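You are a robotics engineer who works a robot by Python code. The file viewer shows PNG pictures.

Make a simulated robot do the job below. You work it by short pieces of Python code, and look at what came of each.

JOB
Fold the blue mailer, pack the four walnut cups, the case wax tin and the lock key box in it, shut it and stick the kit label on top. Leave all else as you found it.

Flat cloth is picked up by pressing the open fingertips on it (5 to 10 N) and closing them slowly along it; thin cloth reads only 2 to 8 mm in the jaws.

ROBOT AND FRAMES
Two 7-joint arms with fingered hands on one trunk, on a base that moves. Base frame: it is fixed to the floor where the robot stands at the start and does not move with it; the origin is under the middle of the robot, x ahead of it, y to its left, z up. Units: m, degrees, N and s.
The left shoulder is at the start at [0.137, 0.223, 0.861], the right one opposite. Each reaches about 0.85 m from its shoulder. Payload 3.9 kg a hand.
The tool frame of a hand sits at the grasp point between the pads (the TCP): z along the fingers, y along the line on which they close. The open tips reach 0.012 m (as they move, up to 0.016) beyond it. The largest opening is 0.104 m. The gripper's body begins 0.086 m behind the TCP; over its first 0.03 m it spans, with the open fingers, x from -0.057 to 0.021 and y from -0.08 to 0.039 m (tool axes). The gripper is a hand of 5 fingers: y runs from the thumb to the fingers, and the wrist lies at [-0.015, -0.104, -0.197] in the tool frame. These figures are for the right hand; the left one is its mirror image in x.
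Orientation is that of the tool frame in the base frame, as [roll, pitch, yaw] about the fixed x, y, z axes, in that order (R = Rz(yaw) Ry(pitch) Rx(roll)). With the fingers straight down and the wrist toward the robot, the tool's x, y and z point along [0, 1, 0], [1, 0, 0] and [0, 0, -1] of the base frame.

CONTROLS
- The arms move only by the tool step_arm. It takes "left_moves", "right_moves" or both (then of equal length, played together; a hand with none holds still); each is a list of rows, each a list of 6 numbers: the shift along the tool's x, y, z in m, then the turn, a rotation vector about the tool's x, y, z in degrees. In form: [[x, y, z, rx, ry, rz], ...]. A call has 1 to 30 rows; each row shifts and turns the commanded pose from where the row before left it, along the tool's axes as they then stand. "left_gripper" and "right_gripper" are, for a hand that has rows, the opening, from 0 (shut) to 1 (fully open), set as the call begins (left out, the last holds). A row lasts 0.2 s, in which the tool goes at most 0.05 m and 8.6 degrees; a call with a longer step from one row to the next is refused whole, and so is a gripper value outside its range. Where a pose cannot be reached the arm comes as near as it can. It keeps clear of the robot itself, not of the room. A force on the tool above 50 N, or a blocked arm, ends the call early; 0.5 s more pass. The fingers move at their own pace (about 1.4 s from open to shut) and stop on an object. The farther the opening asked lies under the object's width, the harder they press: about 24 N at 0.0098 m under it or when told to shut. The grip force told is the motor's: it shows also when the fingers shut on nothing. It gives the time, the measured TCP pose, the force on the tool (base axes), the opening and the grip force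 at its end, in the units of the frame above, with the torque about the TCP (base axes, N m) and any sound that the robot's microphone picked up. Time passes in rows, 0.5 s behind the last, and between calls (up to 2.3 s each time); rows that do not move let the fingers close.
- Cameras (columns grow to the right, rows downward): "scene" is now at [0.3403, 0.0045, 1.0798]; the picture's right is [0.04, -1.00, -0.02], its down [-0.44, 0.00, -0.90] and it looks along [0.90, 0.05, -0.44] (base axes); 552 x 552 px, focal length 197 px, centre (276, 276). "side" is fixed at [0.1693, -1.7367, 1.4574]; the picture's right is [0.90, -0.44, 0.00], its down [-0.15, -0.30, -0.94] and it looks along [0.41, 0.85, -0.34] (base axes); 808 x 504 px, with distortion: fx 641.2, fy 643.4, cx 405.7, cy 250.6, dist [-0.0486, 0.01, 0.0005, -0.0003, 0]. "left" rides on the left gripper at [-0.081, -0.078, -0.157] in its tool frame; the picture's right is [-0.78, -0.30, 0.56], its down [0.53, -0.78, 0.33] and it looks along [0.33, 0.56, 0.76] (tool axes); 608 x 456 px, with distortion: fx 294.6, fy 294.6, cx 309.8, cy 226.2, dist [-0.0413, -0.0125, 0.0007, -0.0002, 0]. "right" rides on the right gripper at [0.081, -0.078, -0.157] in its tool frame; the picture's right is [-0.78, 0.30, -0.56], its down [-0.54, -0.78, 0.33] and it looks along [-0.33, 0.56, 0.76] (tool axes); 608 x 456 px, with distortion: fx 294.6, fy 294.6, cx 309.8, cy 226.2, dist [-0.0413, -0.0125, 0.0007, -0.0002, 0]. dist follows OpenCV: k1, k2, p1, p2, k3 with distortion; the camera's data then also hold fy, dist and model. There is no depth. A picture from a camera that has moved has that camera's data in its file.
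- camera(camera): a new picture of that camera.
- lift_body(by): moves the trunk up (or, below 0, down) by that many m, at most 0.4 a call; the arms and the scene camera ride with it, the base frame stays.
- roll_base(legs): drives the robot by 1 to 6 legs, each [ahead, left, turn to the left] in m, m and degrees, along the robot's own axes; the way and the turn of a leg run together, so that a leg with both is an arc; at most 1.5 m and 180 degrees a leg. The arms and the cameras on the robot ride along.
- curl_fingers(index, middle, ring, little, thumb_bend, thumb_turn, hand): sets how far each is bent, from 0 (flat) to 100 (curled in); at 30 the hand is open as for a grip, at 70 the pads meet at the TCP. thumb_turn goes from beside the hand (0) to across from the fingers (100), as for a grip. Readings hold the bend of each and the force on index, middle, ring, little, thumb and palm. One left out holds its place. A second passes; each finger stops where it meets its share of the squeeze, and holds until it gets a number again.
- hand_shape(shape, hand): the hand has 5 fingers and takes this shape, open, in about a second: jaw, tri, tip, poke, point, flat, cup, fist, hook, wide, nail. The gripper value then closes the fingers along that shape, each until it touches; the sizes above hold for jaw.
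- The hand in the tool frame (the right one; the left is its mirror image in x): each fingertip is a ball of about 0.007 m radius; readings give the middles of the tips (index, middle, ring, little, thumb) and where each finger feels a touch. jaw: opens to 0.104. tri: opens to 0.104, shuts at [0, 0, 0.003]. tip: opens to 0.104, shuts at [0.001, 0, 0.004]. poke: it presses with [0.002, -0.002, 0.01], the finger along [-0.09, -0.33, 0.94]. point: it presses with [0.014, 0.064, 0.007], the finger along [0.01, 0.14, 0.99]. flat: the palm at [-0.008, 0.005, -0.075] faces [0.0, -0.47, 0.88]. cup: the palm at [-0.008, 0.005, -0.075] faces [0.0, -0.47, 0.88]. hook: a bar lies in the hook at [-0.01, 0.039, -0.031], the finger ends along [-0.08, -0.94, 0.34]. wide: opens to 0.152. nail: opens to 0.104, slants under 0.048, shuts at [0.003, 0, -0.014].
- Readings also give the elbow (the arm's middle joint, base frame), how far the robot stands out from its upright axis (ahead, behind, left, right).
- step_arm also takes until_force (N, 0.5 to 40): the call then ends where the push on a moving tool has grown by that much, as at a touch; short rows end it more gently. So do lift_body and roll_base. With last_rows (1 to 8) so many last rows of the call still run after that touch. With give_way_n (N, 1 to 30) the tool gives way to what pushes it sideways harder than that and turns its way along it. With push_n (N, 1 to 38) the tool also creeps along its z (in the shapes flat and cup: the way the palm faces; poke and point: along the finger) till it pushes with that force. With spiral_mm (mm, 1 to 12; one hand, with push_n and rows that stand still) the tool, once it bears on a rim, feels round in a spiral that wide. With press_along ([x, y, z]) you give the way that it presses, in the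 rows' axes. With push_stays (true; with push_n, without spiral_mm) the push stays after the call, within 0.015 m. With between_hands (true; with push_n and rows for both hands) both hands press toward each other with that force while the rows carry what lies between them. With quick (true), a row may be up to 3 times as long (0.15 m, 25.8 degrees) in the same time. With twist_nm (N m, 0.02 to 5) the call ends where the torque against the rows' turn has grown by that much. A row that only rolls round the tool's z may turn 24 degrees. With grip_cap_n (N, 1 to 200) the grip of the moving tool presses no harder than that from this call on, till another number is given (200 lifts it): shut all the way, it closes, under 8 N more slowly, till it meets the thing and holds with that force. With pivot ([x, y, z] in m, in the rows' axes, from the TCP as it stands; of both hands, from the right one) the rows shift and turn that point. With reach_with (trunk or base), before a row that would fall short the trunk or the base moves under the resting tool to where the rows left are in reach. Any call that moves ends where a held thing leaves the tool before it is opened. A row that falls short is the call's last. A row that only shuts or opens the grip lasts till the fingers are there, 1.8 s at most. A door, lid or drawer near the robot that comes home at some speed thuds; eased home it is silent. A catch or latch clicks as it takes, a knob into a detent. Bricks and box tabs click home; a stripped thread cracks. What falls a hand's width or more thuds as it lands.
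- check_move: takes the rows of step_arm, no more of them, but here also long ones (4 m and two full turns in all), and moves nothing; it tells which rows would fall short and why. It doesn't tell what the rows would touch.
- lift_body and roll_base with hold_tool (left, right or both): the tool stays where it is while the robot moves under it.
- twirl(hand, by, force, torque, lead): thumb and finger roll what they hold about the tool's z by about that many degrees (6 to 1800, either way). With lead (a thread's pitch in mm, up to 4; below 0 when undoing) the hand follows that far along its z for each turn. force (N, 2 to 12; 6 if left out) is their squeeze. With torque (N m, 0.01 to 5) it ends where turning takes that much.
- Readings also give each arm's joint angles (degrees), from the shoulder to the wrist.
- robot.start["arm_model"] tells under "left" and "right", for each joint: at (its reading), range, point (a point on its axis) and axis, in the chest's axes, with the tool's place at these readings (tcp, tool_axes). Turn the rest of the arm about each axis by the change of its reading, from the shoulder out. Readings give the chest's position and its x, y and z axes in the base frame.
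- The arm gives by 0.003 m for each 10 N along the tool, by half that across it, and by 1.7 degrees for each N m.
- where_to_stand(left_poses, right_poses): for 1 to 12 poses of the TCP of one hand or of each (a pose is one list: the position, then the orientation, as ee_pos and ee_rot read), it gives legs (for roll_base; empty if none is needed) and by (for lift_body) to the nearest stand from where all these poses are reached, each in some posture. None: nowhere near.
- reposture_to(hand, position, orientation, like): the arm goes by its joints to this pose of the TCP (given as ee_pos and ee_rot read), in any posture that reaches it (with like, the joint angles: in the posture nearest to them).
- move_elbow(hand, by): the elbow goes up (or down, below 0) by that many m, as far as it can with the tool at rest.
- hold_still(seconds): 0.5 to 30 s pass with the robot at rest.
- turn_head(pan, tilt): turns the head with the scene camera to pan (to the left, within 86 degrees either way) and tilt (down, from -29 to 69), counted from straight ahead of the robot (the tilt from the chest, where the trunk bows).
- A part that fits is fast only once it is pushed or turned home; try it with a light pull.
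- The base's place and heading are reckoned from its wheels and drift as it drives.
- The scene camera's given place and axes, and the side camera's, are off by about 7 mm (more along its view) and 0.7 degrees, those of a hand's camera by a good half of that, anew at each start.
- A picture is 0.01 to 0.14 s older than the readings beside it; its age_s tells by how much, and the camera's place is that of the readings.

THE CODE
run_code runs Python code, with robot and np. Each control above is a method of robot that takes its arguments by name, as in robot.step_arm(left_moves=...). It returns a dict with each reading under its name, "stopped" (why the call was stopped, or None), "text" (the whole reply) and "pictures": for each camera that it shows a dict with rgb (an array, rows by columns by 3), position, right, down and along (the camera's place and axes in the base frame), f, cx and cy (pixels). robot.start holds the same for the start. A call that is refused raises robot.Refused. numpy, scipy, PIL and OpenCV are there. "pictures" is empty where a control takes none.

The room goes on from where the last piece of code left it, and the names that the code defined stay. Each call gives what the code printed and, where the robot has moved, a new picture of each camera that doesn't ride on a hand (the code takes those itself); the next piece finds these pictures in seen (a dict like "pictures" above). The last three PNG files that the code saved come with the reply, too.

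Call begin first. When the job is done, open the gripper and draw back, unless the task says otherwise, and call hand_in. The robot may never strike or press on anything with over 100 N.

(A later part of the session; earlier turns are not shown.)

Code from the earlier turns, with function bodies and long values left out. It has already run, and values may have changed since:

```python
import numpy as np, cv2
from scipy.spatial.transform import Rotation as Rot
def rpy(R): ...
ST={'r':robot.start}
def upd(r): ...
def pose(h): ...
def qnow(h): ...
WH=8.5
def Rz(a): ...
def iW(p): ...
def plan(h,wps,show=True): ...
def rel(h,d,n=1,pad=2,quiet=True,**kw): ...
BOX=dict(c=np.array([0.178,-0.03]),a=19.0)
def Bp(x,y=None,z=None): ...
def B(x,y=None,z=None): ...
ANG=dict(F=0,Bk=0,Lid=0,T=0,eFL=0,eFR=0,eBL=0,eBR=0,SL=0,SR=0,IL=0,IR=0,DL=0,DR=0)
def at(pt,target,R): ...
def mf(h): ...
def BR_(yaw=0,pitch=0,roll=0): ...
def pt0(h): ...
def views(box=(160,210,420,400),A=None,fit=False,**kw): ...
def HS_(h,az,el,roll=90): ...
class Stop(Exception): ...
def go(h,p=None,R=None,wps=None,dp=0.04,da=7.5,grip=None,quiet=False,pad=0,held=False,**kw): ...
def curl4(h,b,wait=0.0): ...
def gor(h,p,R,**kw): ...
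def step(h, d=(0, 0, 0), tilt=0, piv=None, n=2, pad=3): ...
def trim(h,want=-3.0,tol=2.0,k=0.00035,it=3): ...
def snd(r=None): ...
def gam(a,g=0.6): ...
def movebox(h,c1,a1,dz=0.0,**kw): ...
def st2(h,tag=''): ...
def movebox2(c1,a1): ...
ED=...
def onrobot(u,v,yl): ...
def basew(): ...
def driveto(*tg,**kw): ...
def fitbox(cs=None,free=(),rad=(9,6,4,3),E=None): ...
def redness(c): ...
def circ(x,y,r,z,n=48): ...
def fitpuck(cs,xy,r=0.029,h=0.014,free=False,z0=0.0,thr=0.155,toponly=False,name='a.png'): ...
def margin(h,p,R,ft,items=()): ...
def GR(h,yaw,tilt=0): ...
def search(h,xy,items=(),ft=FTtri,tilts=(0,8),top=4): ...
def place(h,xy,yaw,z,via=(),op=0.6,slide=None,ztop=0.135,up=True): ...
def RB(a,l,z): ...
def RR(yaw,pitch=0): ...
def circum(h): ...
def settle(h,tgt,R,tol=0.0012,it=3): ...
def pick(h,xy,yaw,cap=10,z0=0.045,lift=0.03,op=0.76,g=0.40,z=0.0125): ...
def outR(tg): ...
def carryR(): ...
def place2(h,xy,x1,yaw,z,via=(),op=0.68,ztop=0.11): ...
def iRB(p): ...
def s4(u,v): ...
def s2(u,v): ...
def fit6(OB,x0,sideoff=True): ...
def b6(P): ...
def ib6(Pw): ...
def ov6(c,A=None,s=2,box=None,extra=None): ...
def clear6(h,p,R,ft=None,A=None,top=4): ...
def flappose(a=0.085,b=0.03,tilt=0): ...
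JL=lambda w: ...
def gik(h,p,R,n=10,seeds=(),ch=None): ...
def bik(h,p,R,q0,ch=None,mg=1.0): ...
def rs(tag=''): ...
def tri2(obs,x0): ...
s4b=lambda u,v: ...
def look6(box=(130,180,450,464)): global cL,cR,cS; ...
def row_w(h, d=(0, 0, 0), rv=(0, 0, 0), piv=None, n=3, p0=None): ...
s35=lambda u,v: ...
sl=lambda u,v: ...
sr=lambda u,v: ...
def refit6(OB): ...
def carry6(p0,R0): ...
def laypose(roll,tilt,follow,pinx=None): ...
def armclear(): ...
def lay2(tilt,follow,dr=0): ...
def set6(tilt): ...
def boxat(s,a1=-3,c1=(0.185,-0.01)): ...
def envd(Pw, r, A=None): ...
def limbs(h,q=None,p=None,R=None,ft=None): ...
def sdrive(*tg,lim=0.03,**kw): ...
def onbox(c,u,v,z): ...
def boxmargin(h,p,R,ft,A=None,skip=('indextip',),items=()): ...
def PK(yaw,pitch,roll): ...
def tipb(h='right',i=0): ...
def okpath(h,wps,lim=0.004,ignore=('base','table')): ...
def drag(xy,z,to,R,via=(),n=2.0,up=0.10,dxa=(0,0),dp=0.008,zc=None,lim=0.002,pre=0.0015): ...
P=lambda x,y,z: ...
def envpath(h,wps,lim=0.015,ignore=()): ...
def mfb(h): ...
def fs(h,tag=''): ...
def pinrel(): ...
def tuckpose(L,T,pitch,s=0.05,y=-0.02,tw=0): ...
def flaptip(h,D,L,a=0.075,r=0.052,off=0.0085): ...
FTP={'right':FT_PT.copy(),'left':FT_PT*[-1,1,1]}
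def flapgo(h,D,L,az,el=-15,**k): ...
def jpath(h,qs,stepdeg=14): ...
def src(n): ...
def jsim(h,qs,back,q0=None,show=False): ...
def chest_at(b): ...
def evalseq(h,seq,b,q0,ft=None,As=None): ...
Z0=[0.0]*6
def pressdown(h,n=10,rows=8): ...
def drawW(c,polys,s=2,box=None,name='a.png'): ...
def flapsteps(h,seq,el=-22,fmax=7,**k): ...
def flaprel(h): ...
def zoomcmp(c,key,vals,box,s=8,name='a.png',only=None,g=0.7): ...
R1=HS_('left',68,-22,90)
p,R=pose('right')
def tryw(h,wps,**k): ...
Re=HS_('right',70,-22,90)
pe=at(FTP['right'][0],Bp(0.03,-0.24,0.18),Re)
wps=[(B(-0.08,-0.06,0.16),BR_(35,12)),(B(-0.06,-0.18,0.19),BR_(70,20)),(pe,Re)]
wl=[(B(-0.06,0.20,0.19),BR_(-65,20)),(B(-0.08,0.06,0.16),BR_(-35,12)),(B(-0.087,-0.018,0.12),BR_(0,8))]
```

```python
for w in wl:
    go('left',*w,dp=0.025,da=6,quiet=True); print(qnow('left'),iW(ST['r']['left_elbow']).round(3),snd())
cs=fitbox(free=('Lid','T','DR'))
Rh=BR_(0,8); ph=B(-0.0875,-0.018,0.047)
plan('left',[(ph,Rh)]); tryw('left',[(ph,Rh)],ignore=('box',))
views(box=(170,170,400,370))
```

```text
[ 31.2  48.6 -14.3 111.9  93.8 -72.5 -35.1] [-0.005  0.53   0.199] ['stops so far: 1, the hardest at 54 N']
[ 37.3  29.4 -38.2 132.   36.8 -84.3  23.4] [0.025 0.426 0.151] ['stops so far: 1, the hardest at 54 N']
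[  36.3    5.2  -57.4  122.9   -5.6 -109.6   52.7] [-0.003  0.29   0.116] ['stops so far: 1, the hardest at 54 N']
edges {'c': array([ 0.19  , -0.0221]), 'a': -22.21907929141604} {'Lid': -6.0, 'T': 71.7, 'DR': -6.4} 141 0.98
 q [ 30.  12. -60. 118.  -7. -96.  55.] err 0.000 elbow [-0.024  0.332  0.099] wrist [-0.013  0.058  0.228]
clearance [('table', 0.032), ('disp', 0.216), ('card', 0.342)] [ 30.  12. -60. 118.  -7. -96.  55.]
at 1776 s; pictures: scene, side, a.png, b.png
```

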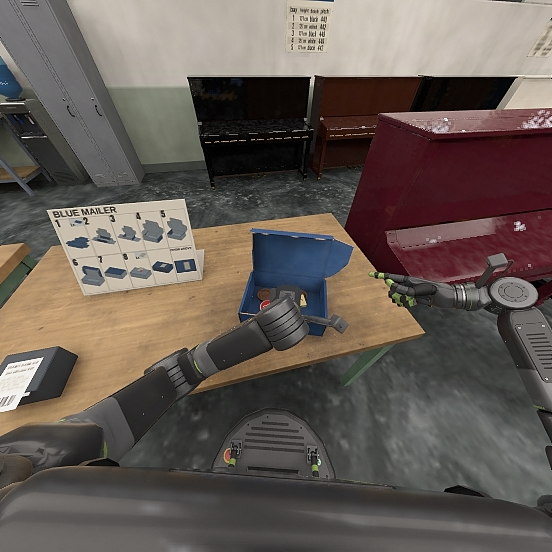

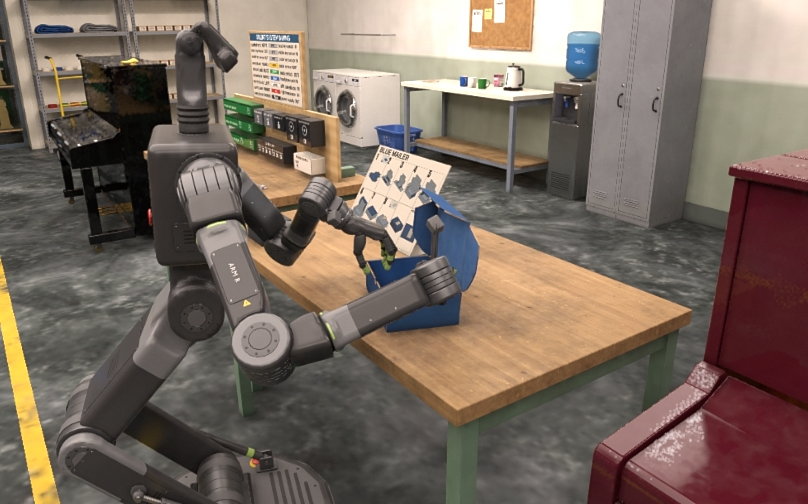

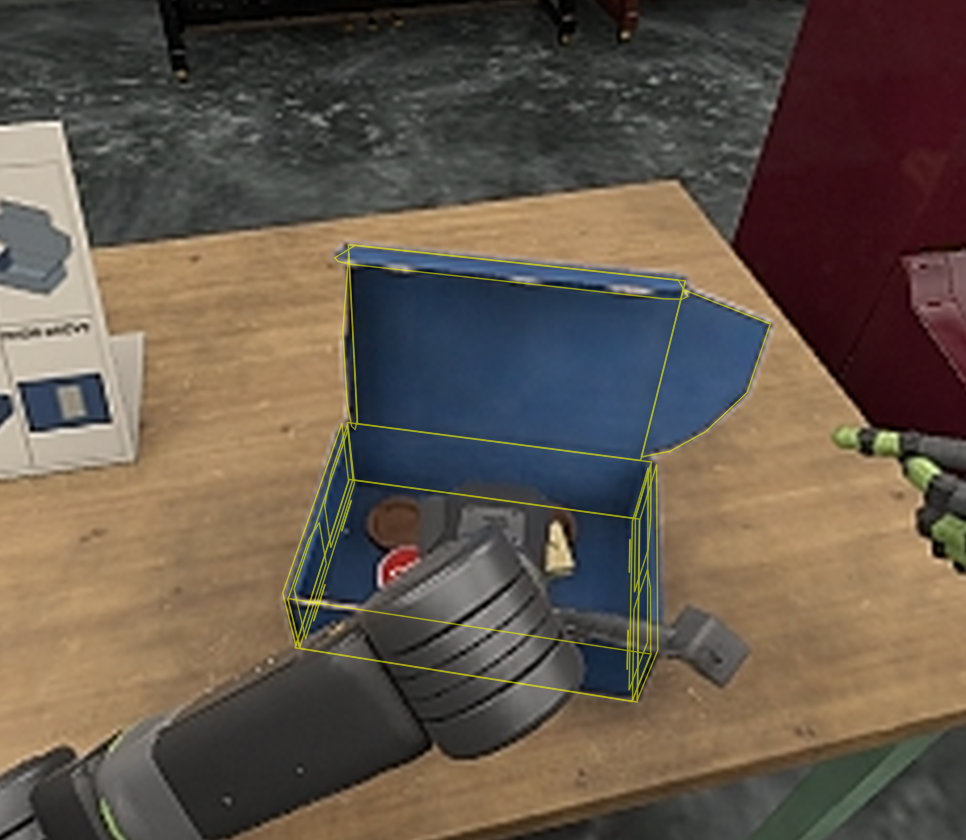

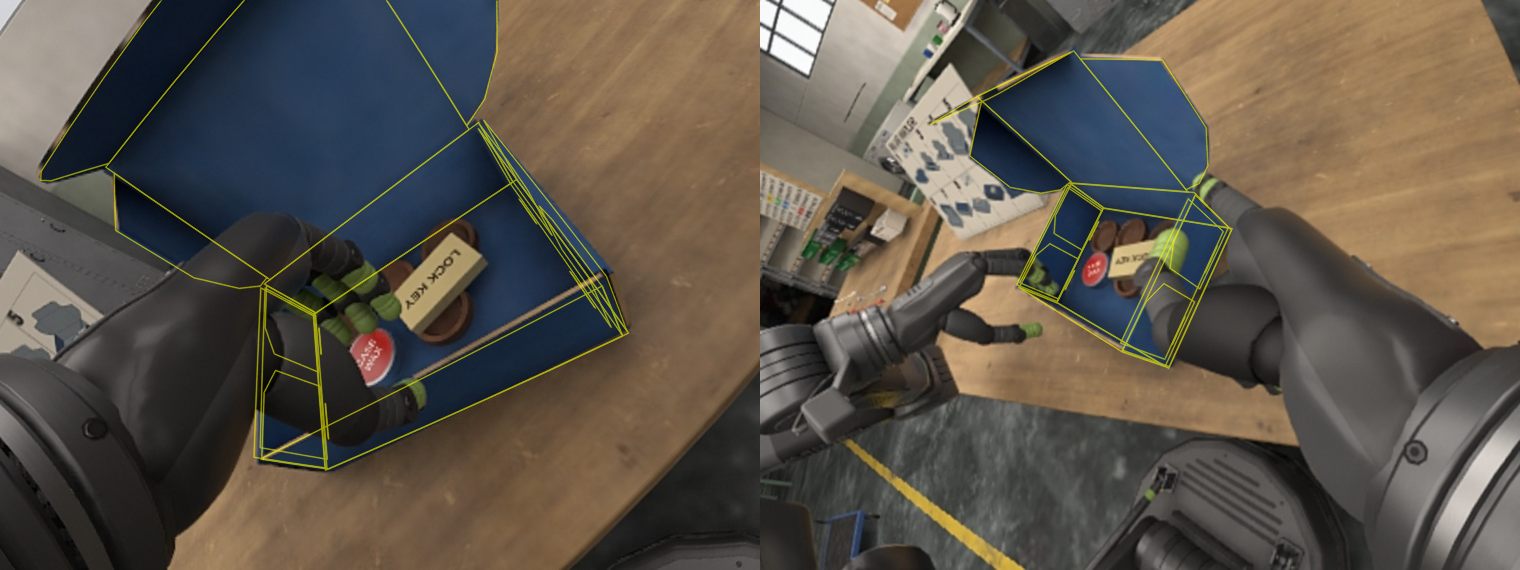

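```python
BOX.update(c=np.array([0.188,-0.0245]),a=-20.0); ANG.update(DR=0,T=68,Lid=-5)
ED2=ED+[('SL',2,3),('SR',2,3),('SL',1,2),('SR',1,2),('Lid',0,1),('DR',1,2),('DL',1,2)]
cs=fitbox(free=('Lid',),E=ED2,rad=(5,4,3))
Rh=BR_(0,8); ph=B(-0.0865,-0.018,0.047)
go('left',B(-0.0865,-0.018,0.10),Rh,dp=0.02,quiet=True,pad=1)
go('left',ph,Rh,dp=0.012,quiet=True,pad=2,until_force=4); fs('left','down'); print(iW(ST['r']['left_elbow']).round(3))
cs=fitbox(free=('Lid',),E=ED2,rad=(5,4,3))
views(box=(170,170,400,370))
```

```text
edges {'c': array([ 0.1896, -0.0233]), 'a': -20.911852271762164} {'Lid': -6.4} 181 1.02
down [-0.0867 -0.0165  0.0454] [0.03 0.14 0.02] [0.0, 0.0, 0.0, 0.0, 0.0, 0.0] []
[-0.023  0.329  0.099]
edges {'c': array([ 0.1889, -0.0213]), 'a': -21.431816653261997} {'Lid': -7.3} 161 0.99
at 1780 s; pictures: scene, side, a.png, b.png
```

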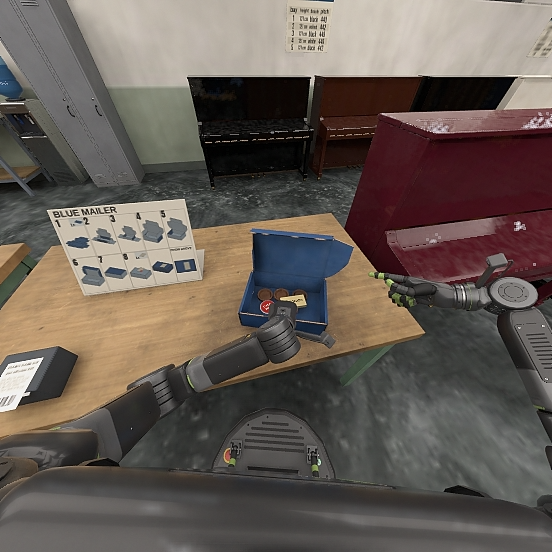

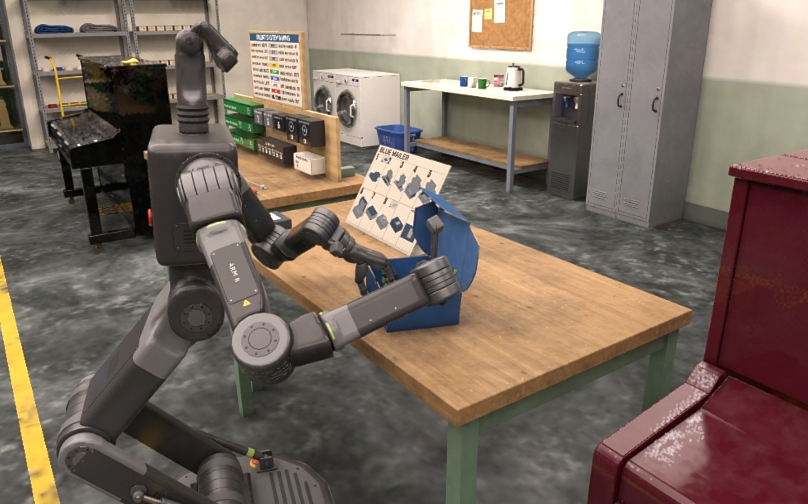

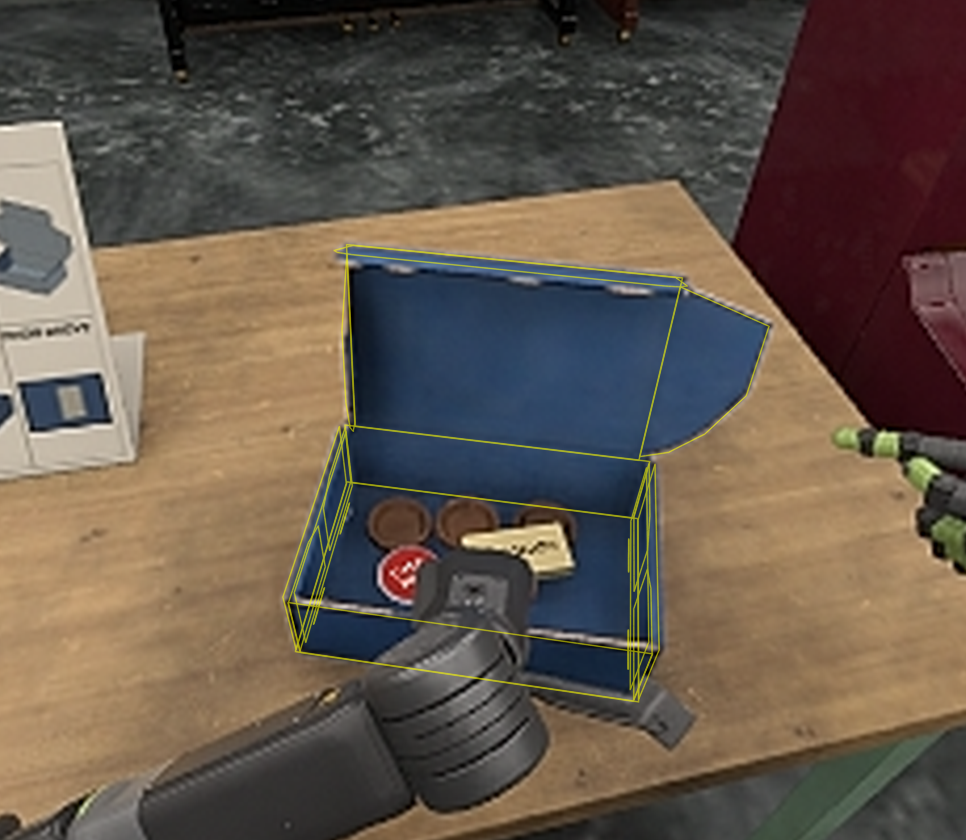

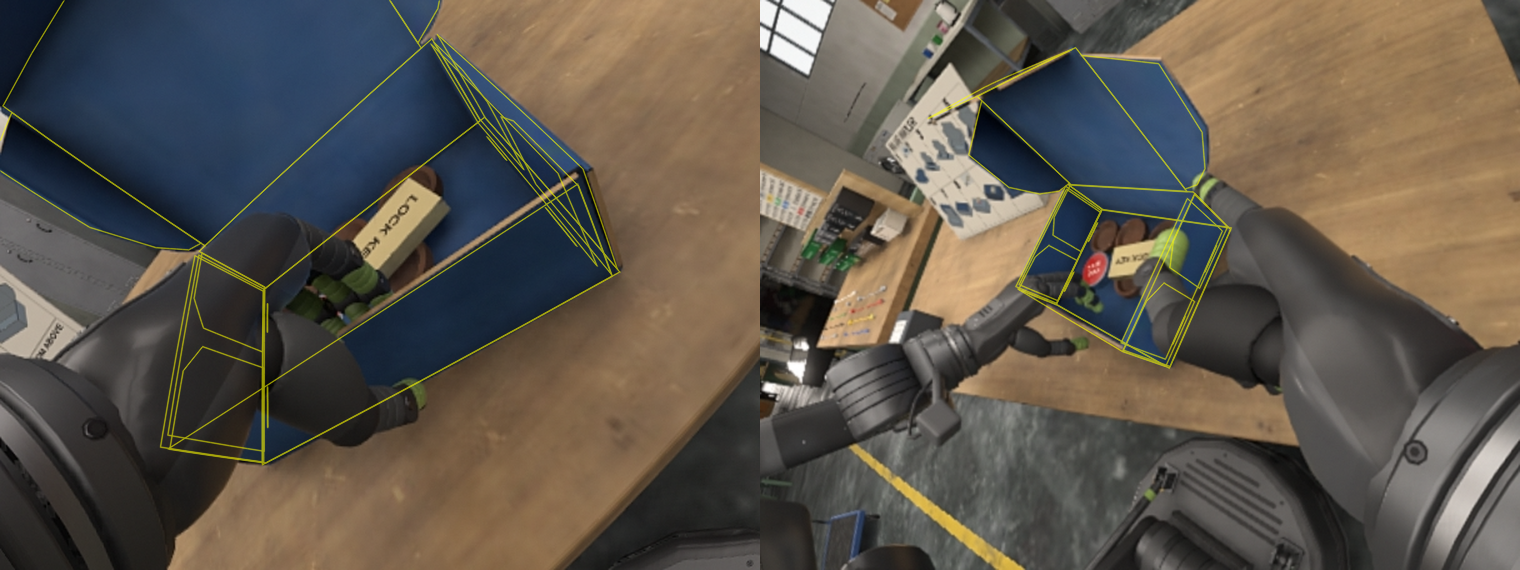

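```python
for g in (0.15,0.07,0.0,0.0):
    upd(robot.step_arm(left_moves=[Z0]*4,left_gripper=g)); fs('left','g%.2f'%g)
pressdown('left',10)
cs=fitbox(free=('Lid',),E=ED2,rad=(9,6,4,3))
L0=ANG['Bk']+ANG['Lid']; az=80; R1=HS_('right',az,-22,90)
ft=flaptip('right',-16,L0)
wps=[(at(FTP['right'][0],Bp(ft[0]+0.003,-0.22,ft[2]),R1),R1),flapgo('right',-16,L0,az,-22)]
envpath('right',wps,lim=0.03,ignore=('box',)); print([boxmargin('right',*w,FTP['right'],skip=()) for w in wps])
go('right',*wps[0],dp=0.025,da=6,quiet=True,pad=1)
go('right',*wps[1],dp=0.012,quiet=True,pad=3); fs('right'); fs('left'); print(qnow('right'),tipb('right'),ft)
cs=fitbox(free=('Lid',),E=ED2,rad=(5,4,3)); views(box=(170,170,400,370))
```

```text
g0.15 [-0.0852 -0.0191  0.0457] [-0.01  0.19  0.18] [0.1, 0.0, 0.1, 0.0, 0.0, 0.1] []
g0.07 [-0.0848 -0.019   0.0458] [-0.05  0.02  0.04] [0.1, 0.2, 0.6, 0.4, 0.0, 0.0] []
g0.00 [-0.0853 -0.0193  0.0459] [ 0.14 -0.38 -0.12] [10.7, 5.2, 2.4, 0.7, 19.0, 0.0] []
g0.00 [-0.0862 -0.0197  0.0467] [-0.21 -0.25  0.05] [10.6, 5.2, 2.3, 0.7, 18.9, 0.1] []
press [-0.0857 -0.021   0.0431] [-1.29  0.27  8.65] [12.9, 6.2, 2.5, 1.2, 23.0, 0.0] []
edges {'c': array([ 0.198 , -0.0231]), 'a': -17.216563201005773} {'Lid': -2.3} 179 0.79
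clearance [('piano', 0.064), ('table', 0.124), ('card', 0.504)] [ 48.  34. -21.  59. 105. -93.  12.]
[(np.float64(0.03114819983981562), 'DR-indextip'), (np.float64(0.013503866917959613), 'DR-indextip')]
 [ 0.0204 -0.2028  0.1597] [0.04 0.01 0.11] [0.1, 0.0, 0.0, 0.1, 0.0, 0.0] []
 [-0.0946 -0.0139  0.0444] [-1.52  0.95 10.57] [12.2, 4.8, 2.0, 2.2, 23.0, 0.1] []
[ 47.3  33.4 -19.2  59.7 104.3 -93.4  11.9] [ 0.1167 -0.1682  0.1508] [ 0.1161 -0.1686  0.1511]
edges {'c': array([ 0.1969, -0.0217]), 'a': -17.605546165110038} {'Lid': -3.2} 180 0.89
at 1791 s; pictures: scene, side, a.png, b.png
```

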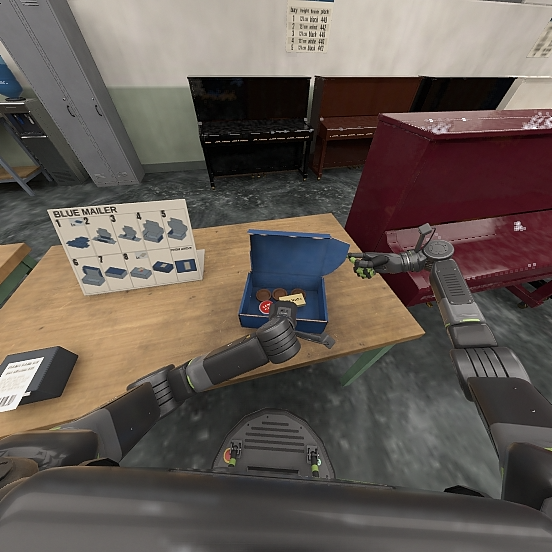

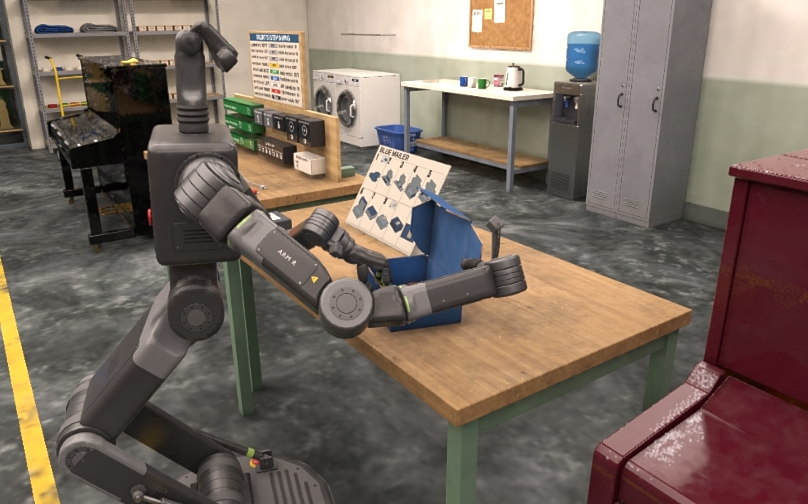

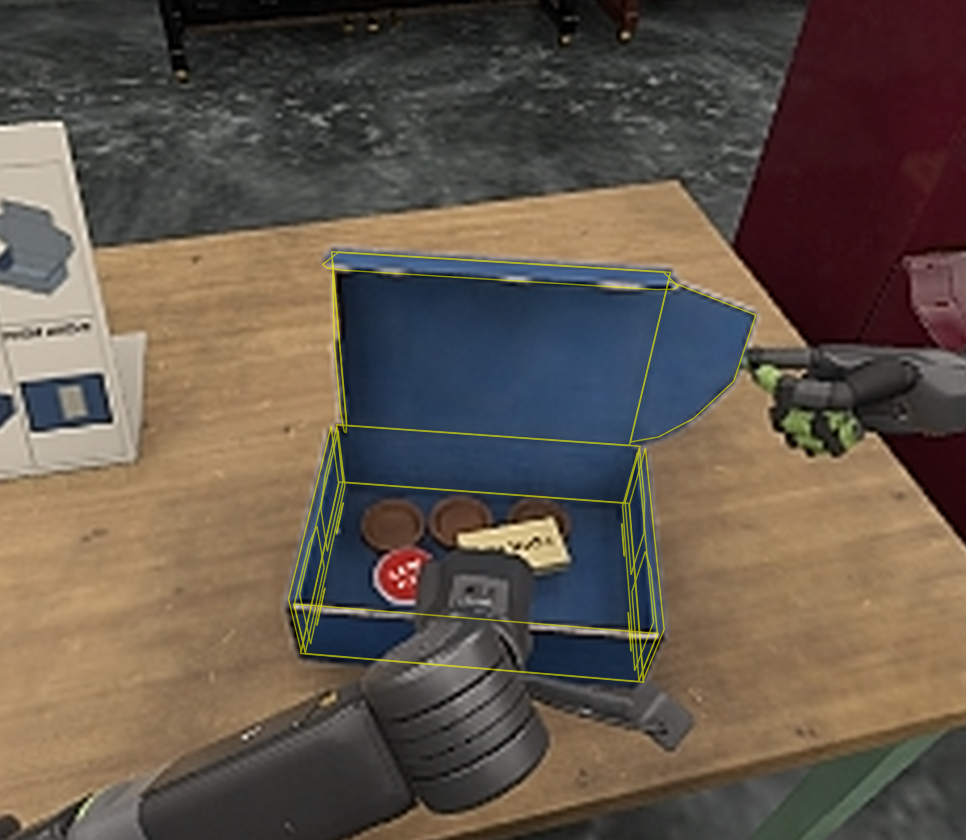

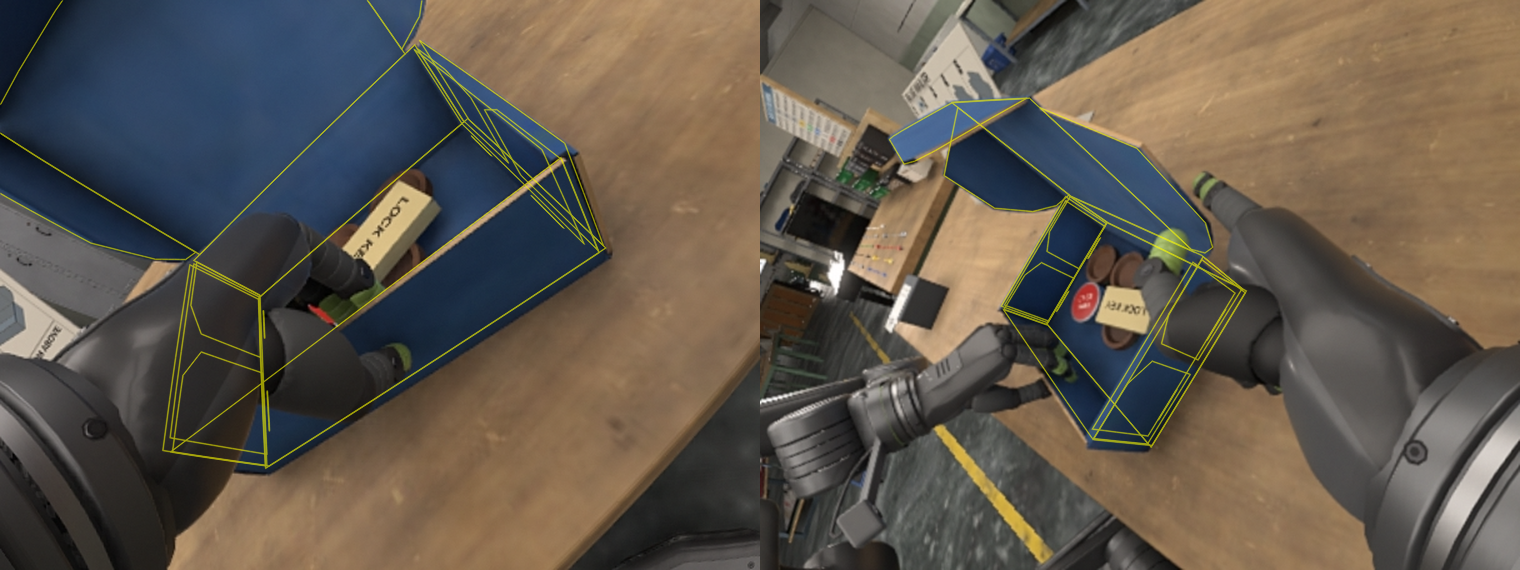

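```python
p,R=pose('left'); Q=Rot.from_rotvec(np.radians(5)*(Rz(WH+BOX['a'])@[0,1,0])).as_matrix()
print(rpy(BR_(0,8).T@R), rpy(BR_(0,3).T@Q@R))
gor('left',p+Rz(WH+BOX['a'])@[0.002,0,0],Q@R,da=2,quiet=True,pad=2); fs('left')
pressdown('left',10)
cs=fitbox(free=('Lid',),E=ED2,rad=(9,6,4,3)); views(box=(170,170,400,370)); print(tipb('right'))
```

```text
[-0.1154 -0.599   3.5457] [-0.1154 -0.599   3.5457]
 [-0.0936 -0.0172  0.0432] [-4.3   2.27 11.24] [10.5, 4.5, 1.7, 1.0, 22.3, 0.0] []
press [-0.0921 -0.0161  0.0438] [-3.63  1.3   9.96] [11.6, 3.8, 2.9, 0.8, 22.3, 0.0] []
edges {'c': array([ 0.1958, -0.021 ]), 'a': -17.584985439293984} {'Lid': -4.4} 174 0.85
[ 0.1189 -0.1686  0.1508]
at 1794 s; pictures: scene, side, a.png, b.png
```

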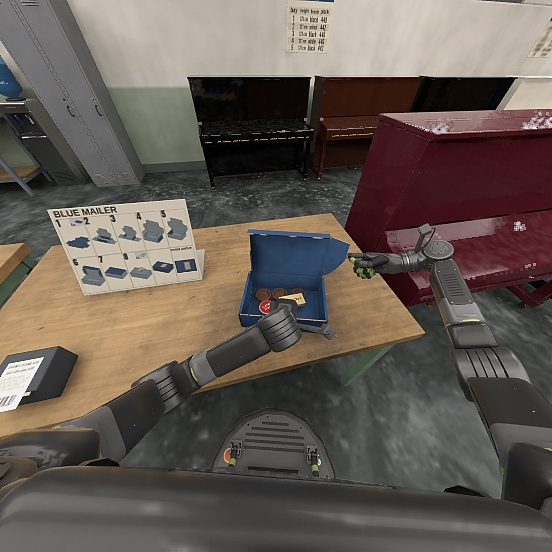

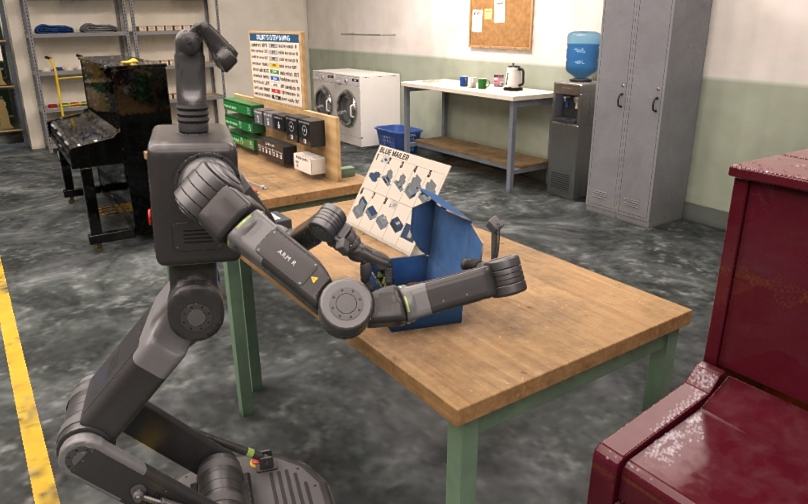

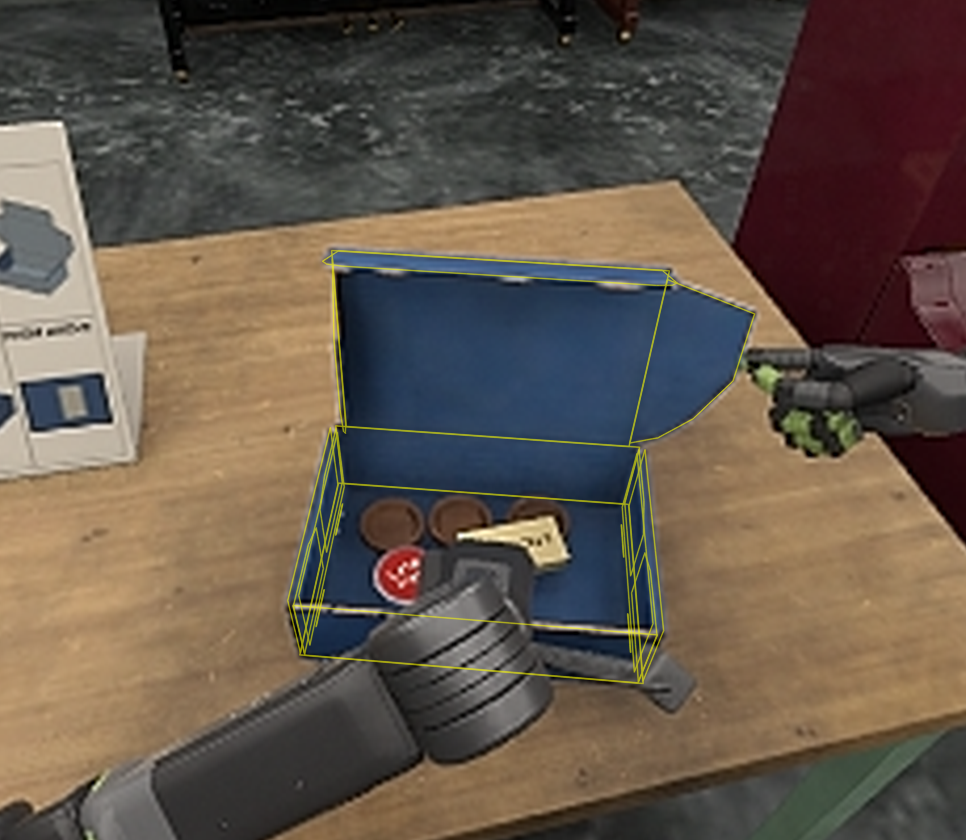

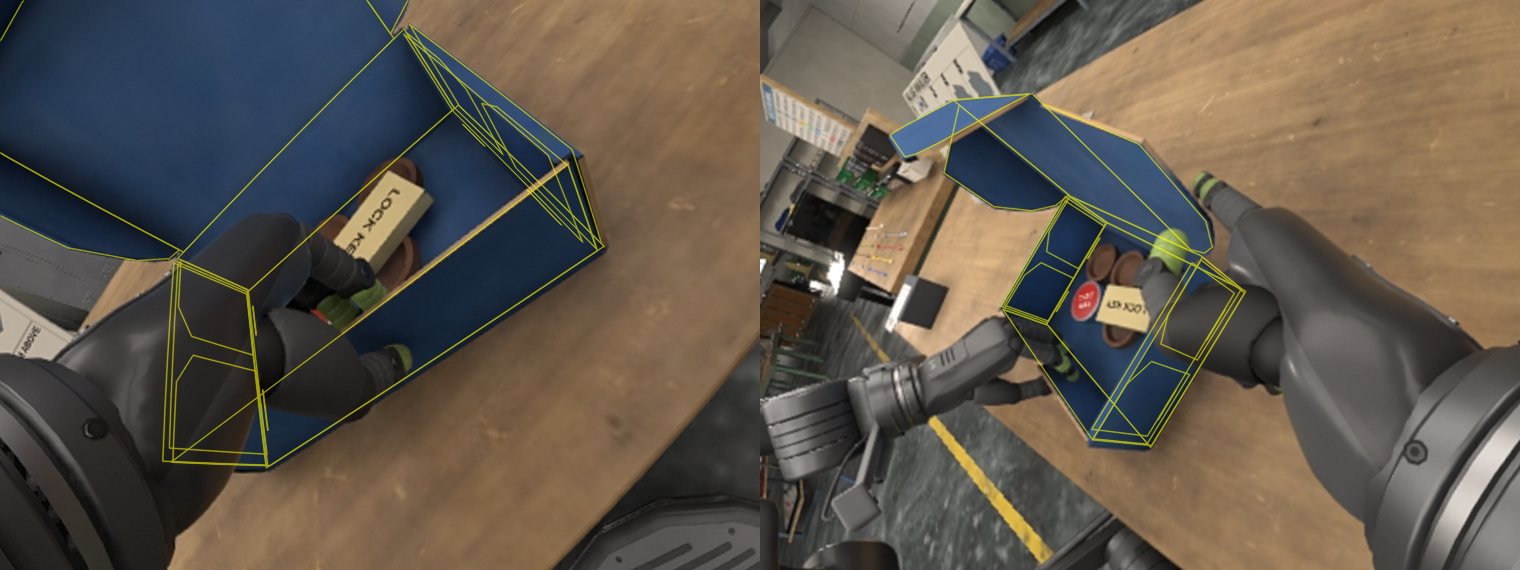

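```python
flapsteps('right',[(0,87,80),(15,92,80),(30,98,80),(45,102,80)],a=0.08,r=0.051)
ANG.update(DR=42,Lid=14)
cs=fitbox(free=('Lid','DR'),E=ED2); print(flaprel('right')); views(box=(170,170,400,370))
```

```text
(0, 87, 80) tip [ 0.0996 -0.1712  0.1564] F [ 0.41 -0.23  0.16] idx [0.7, 0.1, 0.0, 0.0, 0.0, 0.0] hold [-3.16  1.16  9.95] []
(15, 92, 80) tip [ 0.0809 -0.1717  0.1559] F [ 0.44 -0.02  0.1 ] idx [1.1, 0.1, 0.1, 0.0, 0.0, 0.0] hold [-2.95  0.17 10.08] []
(30, 98, 80) tip [ 0.0643 -0.1698  0.1544] F [1.93 0.1  0.78] idx [1.8, 0.0, 0.0, 0.1, 0.0, 0.0] hold [-3.39  0.46 10.13] []
(45, 102, 80) tip [ 0.0505 -0.1624  0.1519] F [ 2.02 -1.49  0.26] idx [2.5, 0.0, 0.0, 0.0, 0.0, 0.0] hold [-3.09  1.5   9.92] []
edges {'c': array([ 0.1925, -0.0179]), 'a': -18.72987472227382} {'Lid': 16.6, 'DR': 24.8} 124 0.98
[0.0801 0.0427 0.0085]
at 1802 s; pictures: scene, side, a.png, b.png
```

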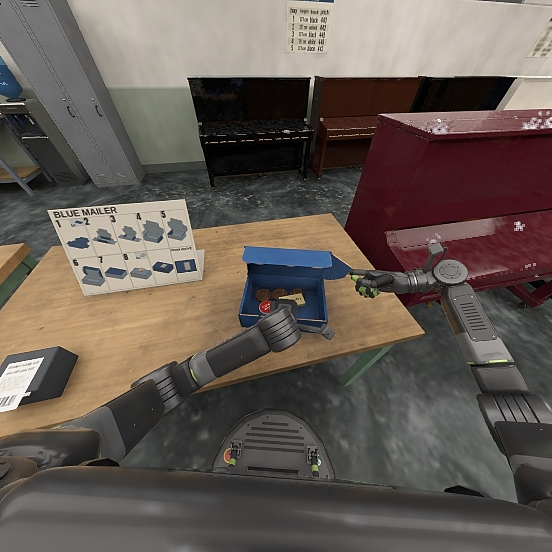

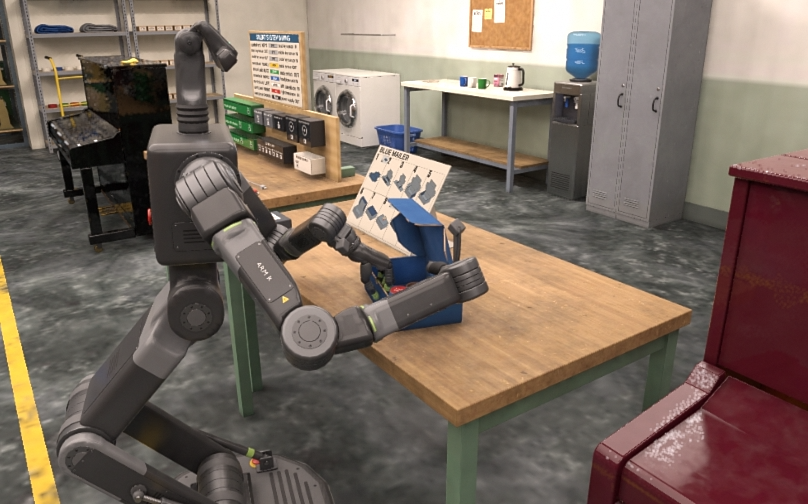

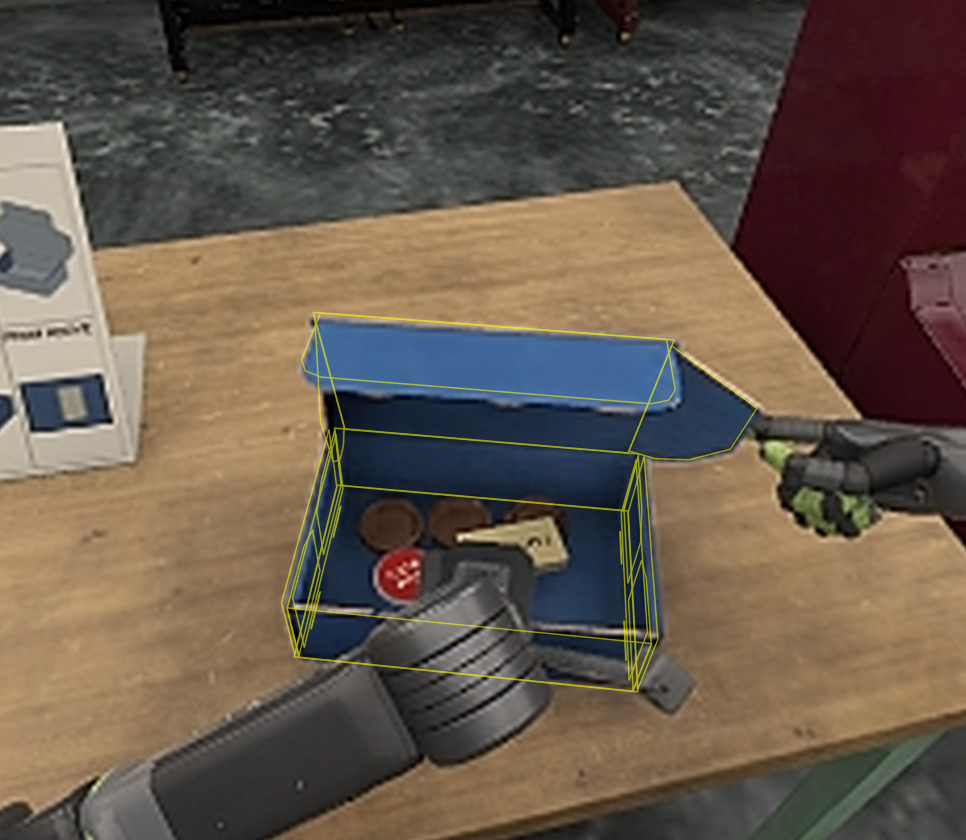

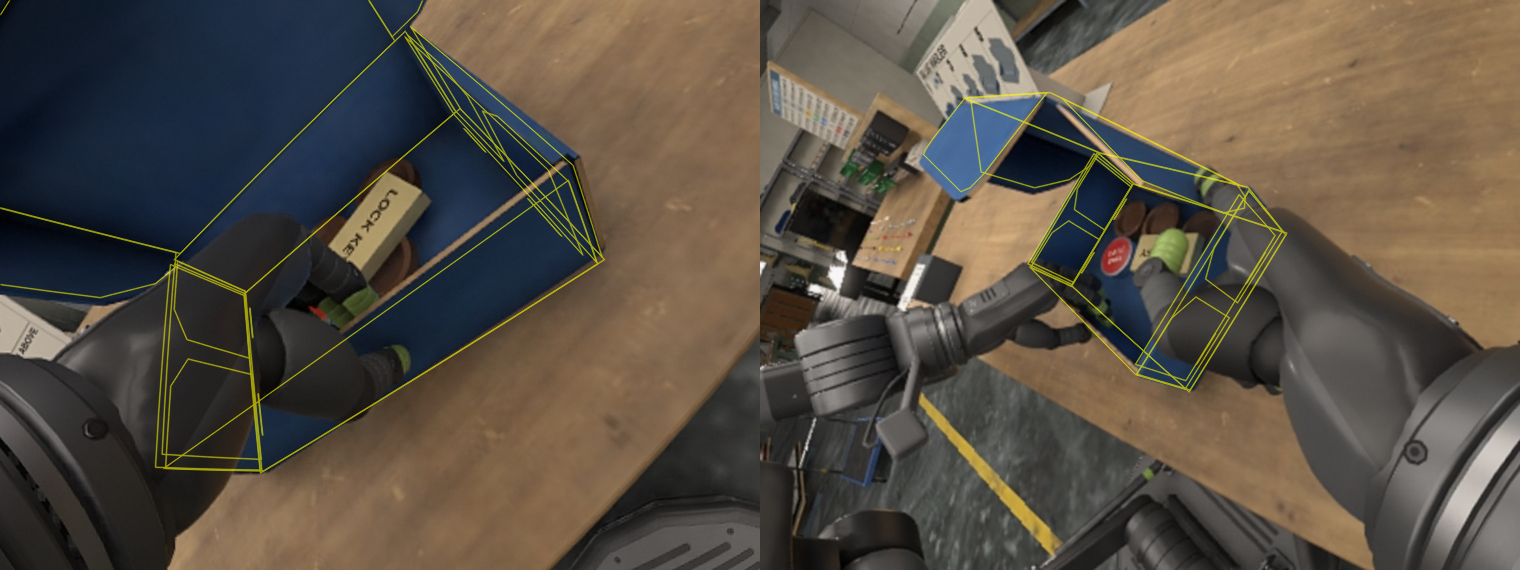

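```python
BOX.update(c=np.array([0.1945,-0.020]),a=-17.8)
flapsteps('right',[(50,107,80),(64,106,78),(78,102,74),(93,96,70)],a=0.08,r=0.048)
ANG.update(DR=90,Lid=4)
cs=fitbox(free=('Lid','DR'),E=ED2); print(flaprel('right')); views(box=(170,170,400,370))
```

```text
(50, 107, 80) tip [ 0.036  -0.1601  0.1396] F [ 2.94 -1.46  0.76] idx [3.5, 0.1, 0.0, 0.0, 0.1, 0.0] hold [-2.97 -1.07 10.47] []
(64, 106, 78) tip [ 0.0268 -0.1464  0.1468] F [ 2.21 -2.39 -0.26] idx [3.1, 0.0, 0.1, 0.0, 0.0, 0.0] hold [-4.34  1.87 10.71] []
(78, 102, 74) tip [ 0.0313 -0.1409  0.1417] F [ 1.11 -2.26 -0.11] idx [2.0, 0.0, 0.0, 0.1, 0.0, 0.1] hold [-0.47  1.54  9.76] []
(93, 96, 70) tip [ 0.0374 -0.1291  0.1509] F [-0.31 -2.15 -0.74] idx [1.8, 0.0, 0.0, 0.1, 0.1, 0.0] hold [1.1  1.72 9.1 ] []
edges {'c': array([ 0.1964, -0.0176]), 'a': -17.68290262847877} {'Lid': 10.9, 'DR': 84.5} 140 0.97
[0.0815 0.0407 0.0071]
at 1810 s; pictures: scene, side, a.png, b.png
```

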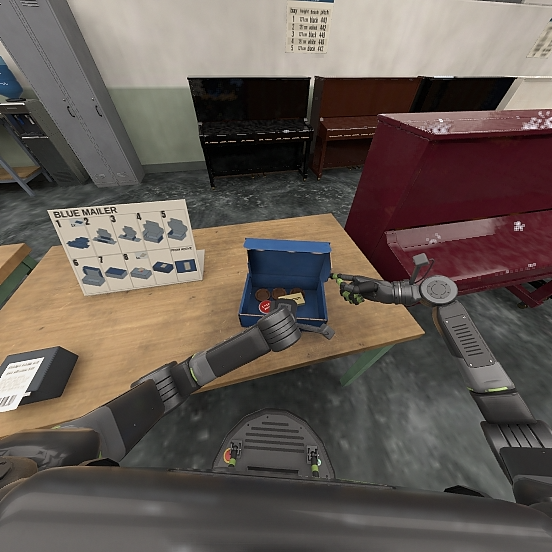

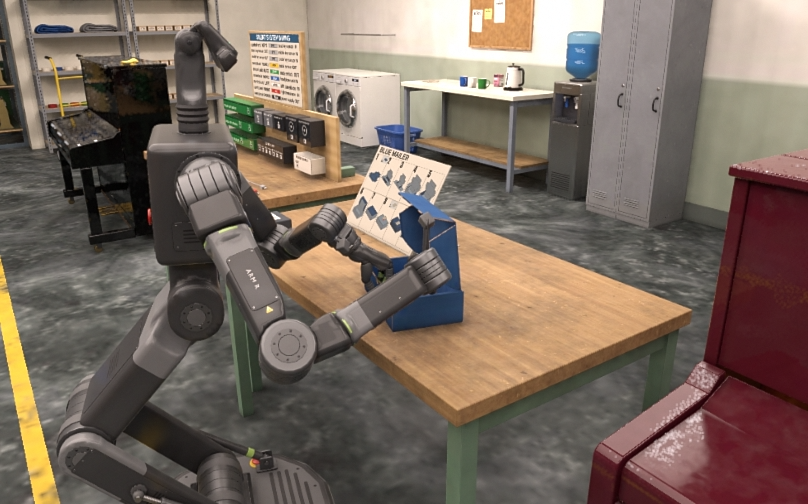

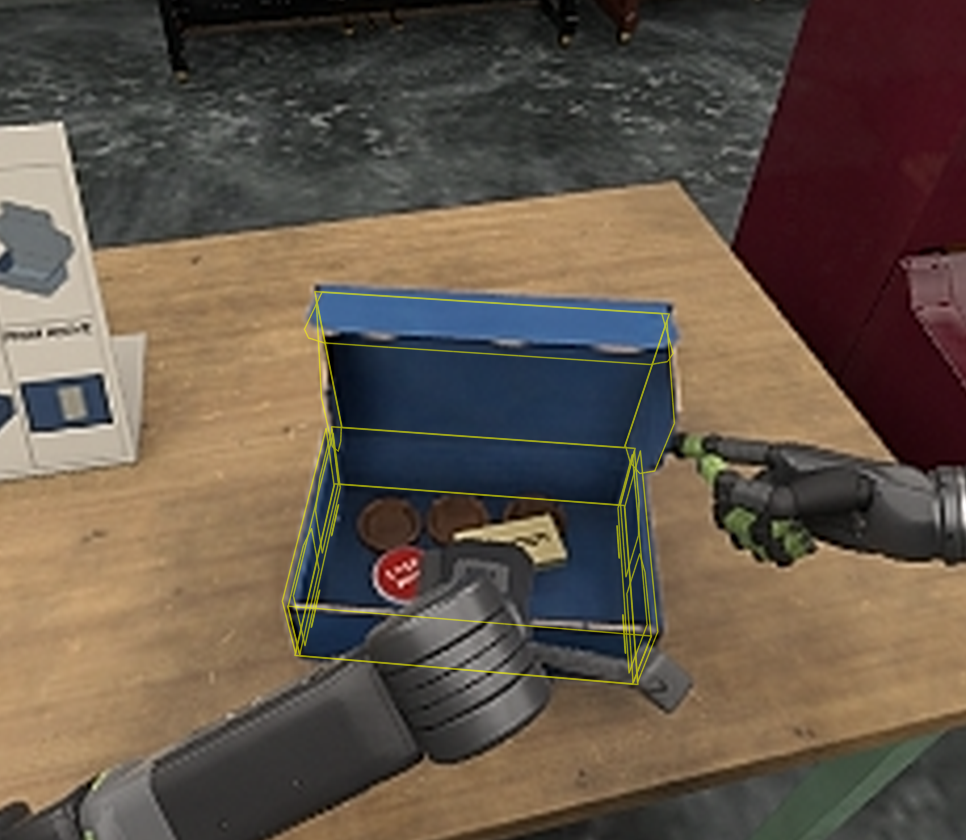

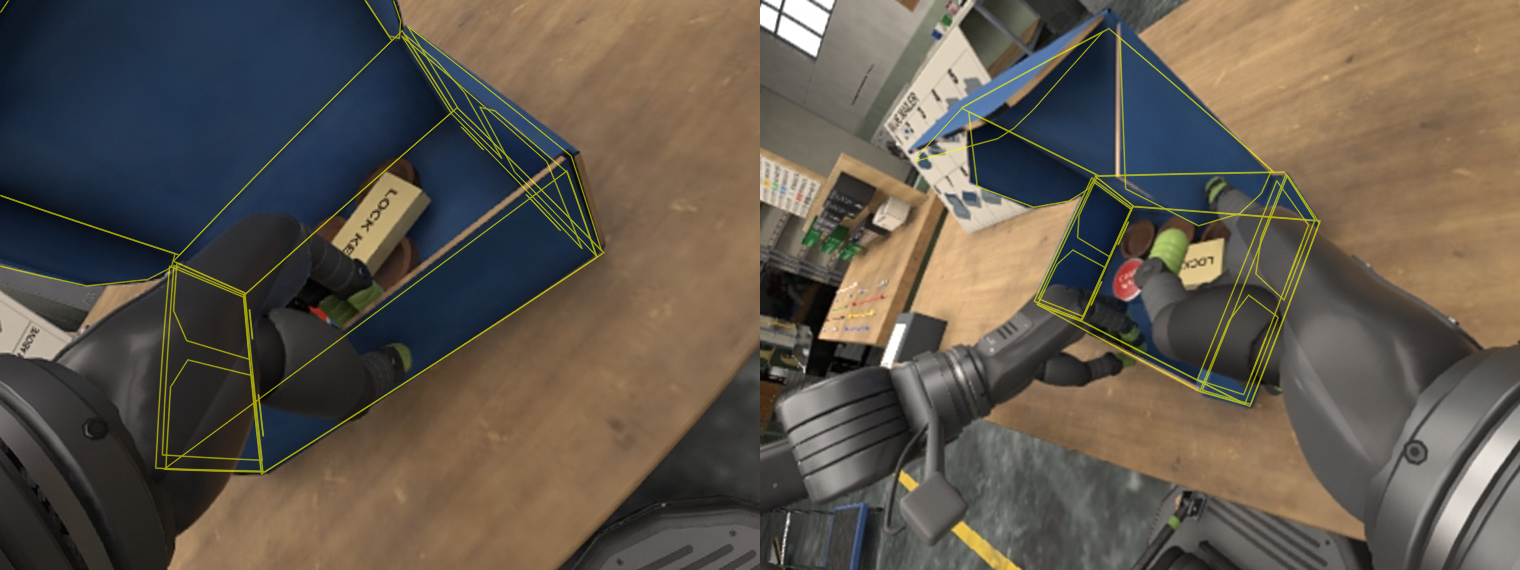

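```python
BOX.update(c=np.array([0.1955,-0.0185]),a=-17.5)
flapsteps('right',[(102,96,68),(115,92,62),(130,88,55)],r=0.046,a=0.08,fmax=5)
upd(robot.hold_still(seconds=1.0))
ANG.update(DR=128,Lid=-1)
cs=fitbox(free=('Lid',),E=ED2); print(flaprel('right'))
zoomcmp(cs[0],'DR',(120,130,140),(300,228,340,298),s=9,name='c.png')
flapsteps('right',[(115,90,60),(100,92,66),(88,92,68),(70,92,68)],r=0.047,a=0.08)
ANG.update(DR=92)
cs=fitbox(free=('Lid',),E=ED2)
zoomcmp(cs[0],'DR',(85,92,99),(305,230,345,300),s=9)
zoomcmp(cs[2],'DR',(85,92,99),(210,0,390,200),s=2,name='b.png')
```

```text
(102, 96, 68) tip [ 0.0358 -0.1195  0.151 ] F [ 0.21 -2.59  0.39] idx [2.3, 0.0, 0.0, 0.1, 0.1, 0.0] hold [1.36 1.7  9.31] []
(115, 92, 62) tip [ 0.041  -0.1146  0.1486] F [-0.98 -1.7   0.75] idx [1.5, 0.0, 0.0, 0.0, 0.1, 0.0] hold [1.46 1.05 8.92] []
(130, 88, 55) tip [ 0.051  -0.0941  0.1581] F [-1.07 -2.11 -0.41] idx [1.9, 0.1, 0.1, 0.1, 0.0, 0.0] hold [1.48 1.72 8.99] []
edges {'c': array([ 0.1966, -0.0161]), 'a': -15.471386493904351} {'Lid': -1.4} 122 1.06
[0.0771 0.0503 0.0105]
(115, 90, 60) tip [ 0.034  -0.104   0.1546] F [-0.08 -0.98  0.16] idx [0.8, 0.1, 0.1, 0.0, 0.1, 0.0] hold [0.66 1.45 9.71] []
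(100, 92, 66) tip [ 0.0352 -0.1145  0.1604] F [ 0.08 -0.6   0.05] idx [0.8, 0.1, 0.0, 0.0, 0.1, 0.1] hold [ 0.81 -1.58  9.34] []
(88, 92, 68) tip [ 0.0373 -0.1287  0.1557] F [-0.03 -0.05  0.28] idx [0.1, 0.1, 0.0, 0.0, 0.0, 0.0] hold [ 0.51 -1.38  9.39] []
(70, 92, 68) tip [ 0.0445 -0.1435  0.1558] F [-0.32 -0.61  0.14] idx [0.0, 0.1, 0.1, 0.0, 0.1, 0.0] hold [ 0.62 -0.96  9.73] []
edges {'c': array([ 0.1959, -0.0162]), 'a': -15.839324397416707} {'Lid': 0.0} 150 0.98
at 1825 s; pictures: scene, side, c.png, a.png, b.png
```

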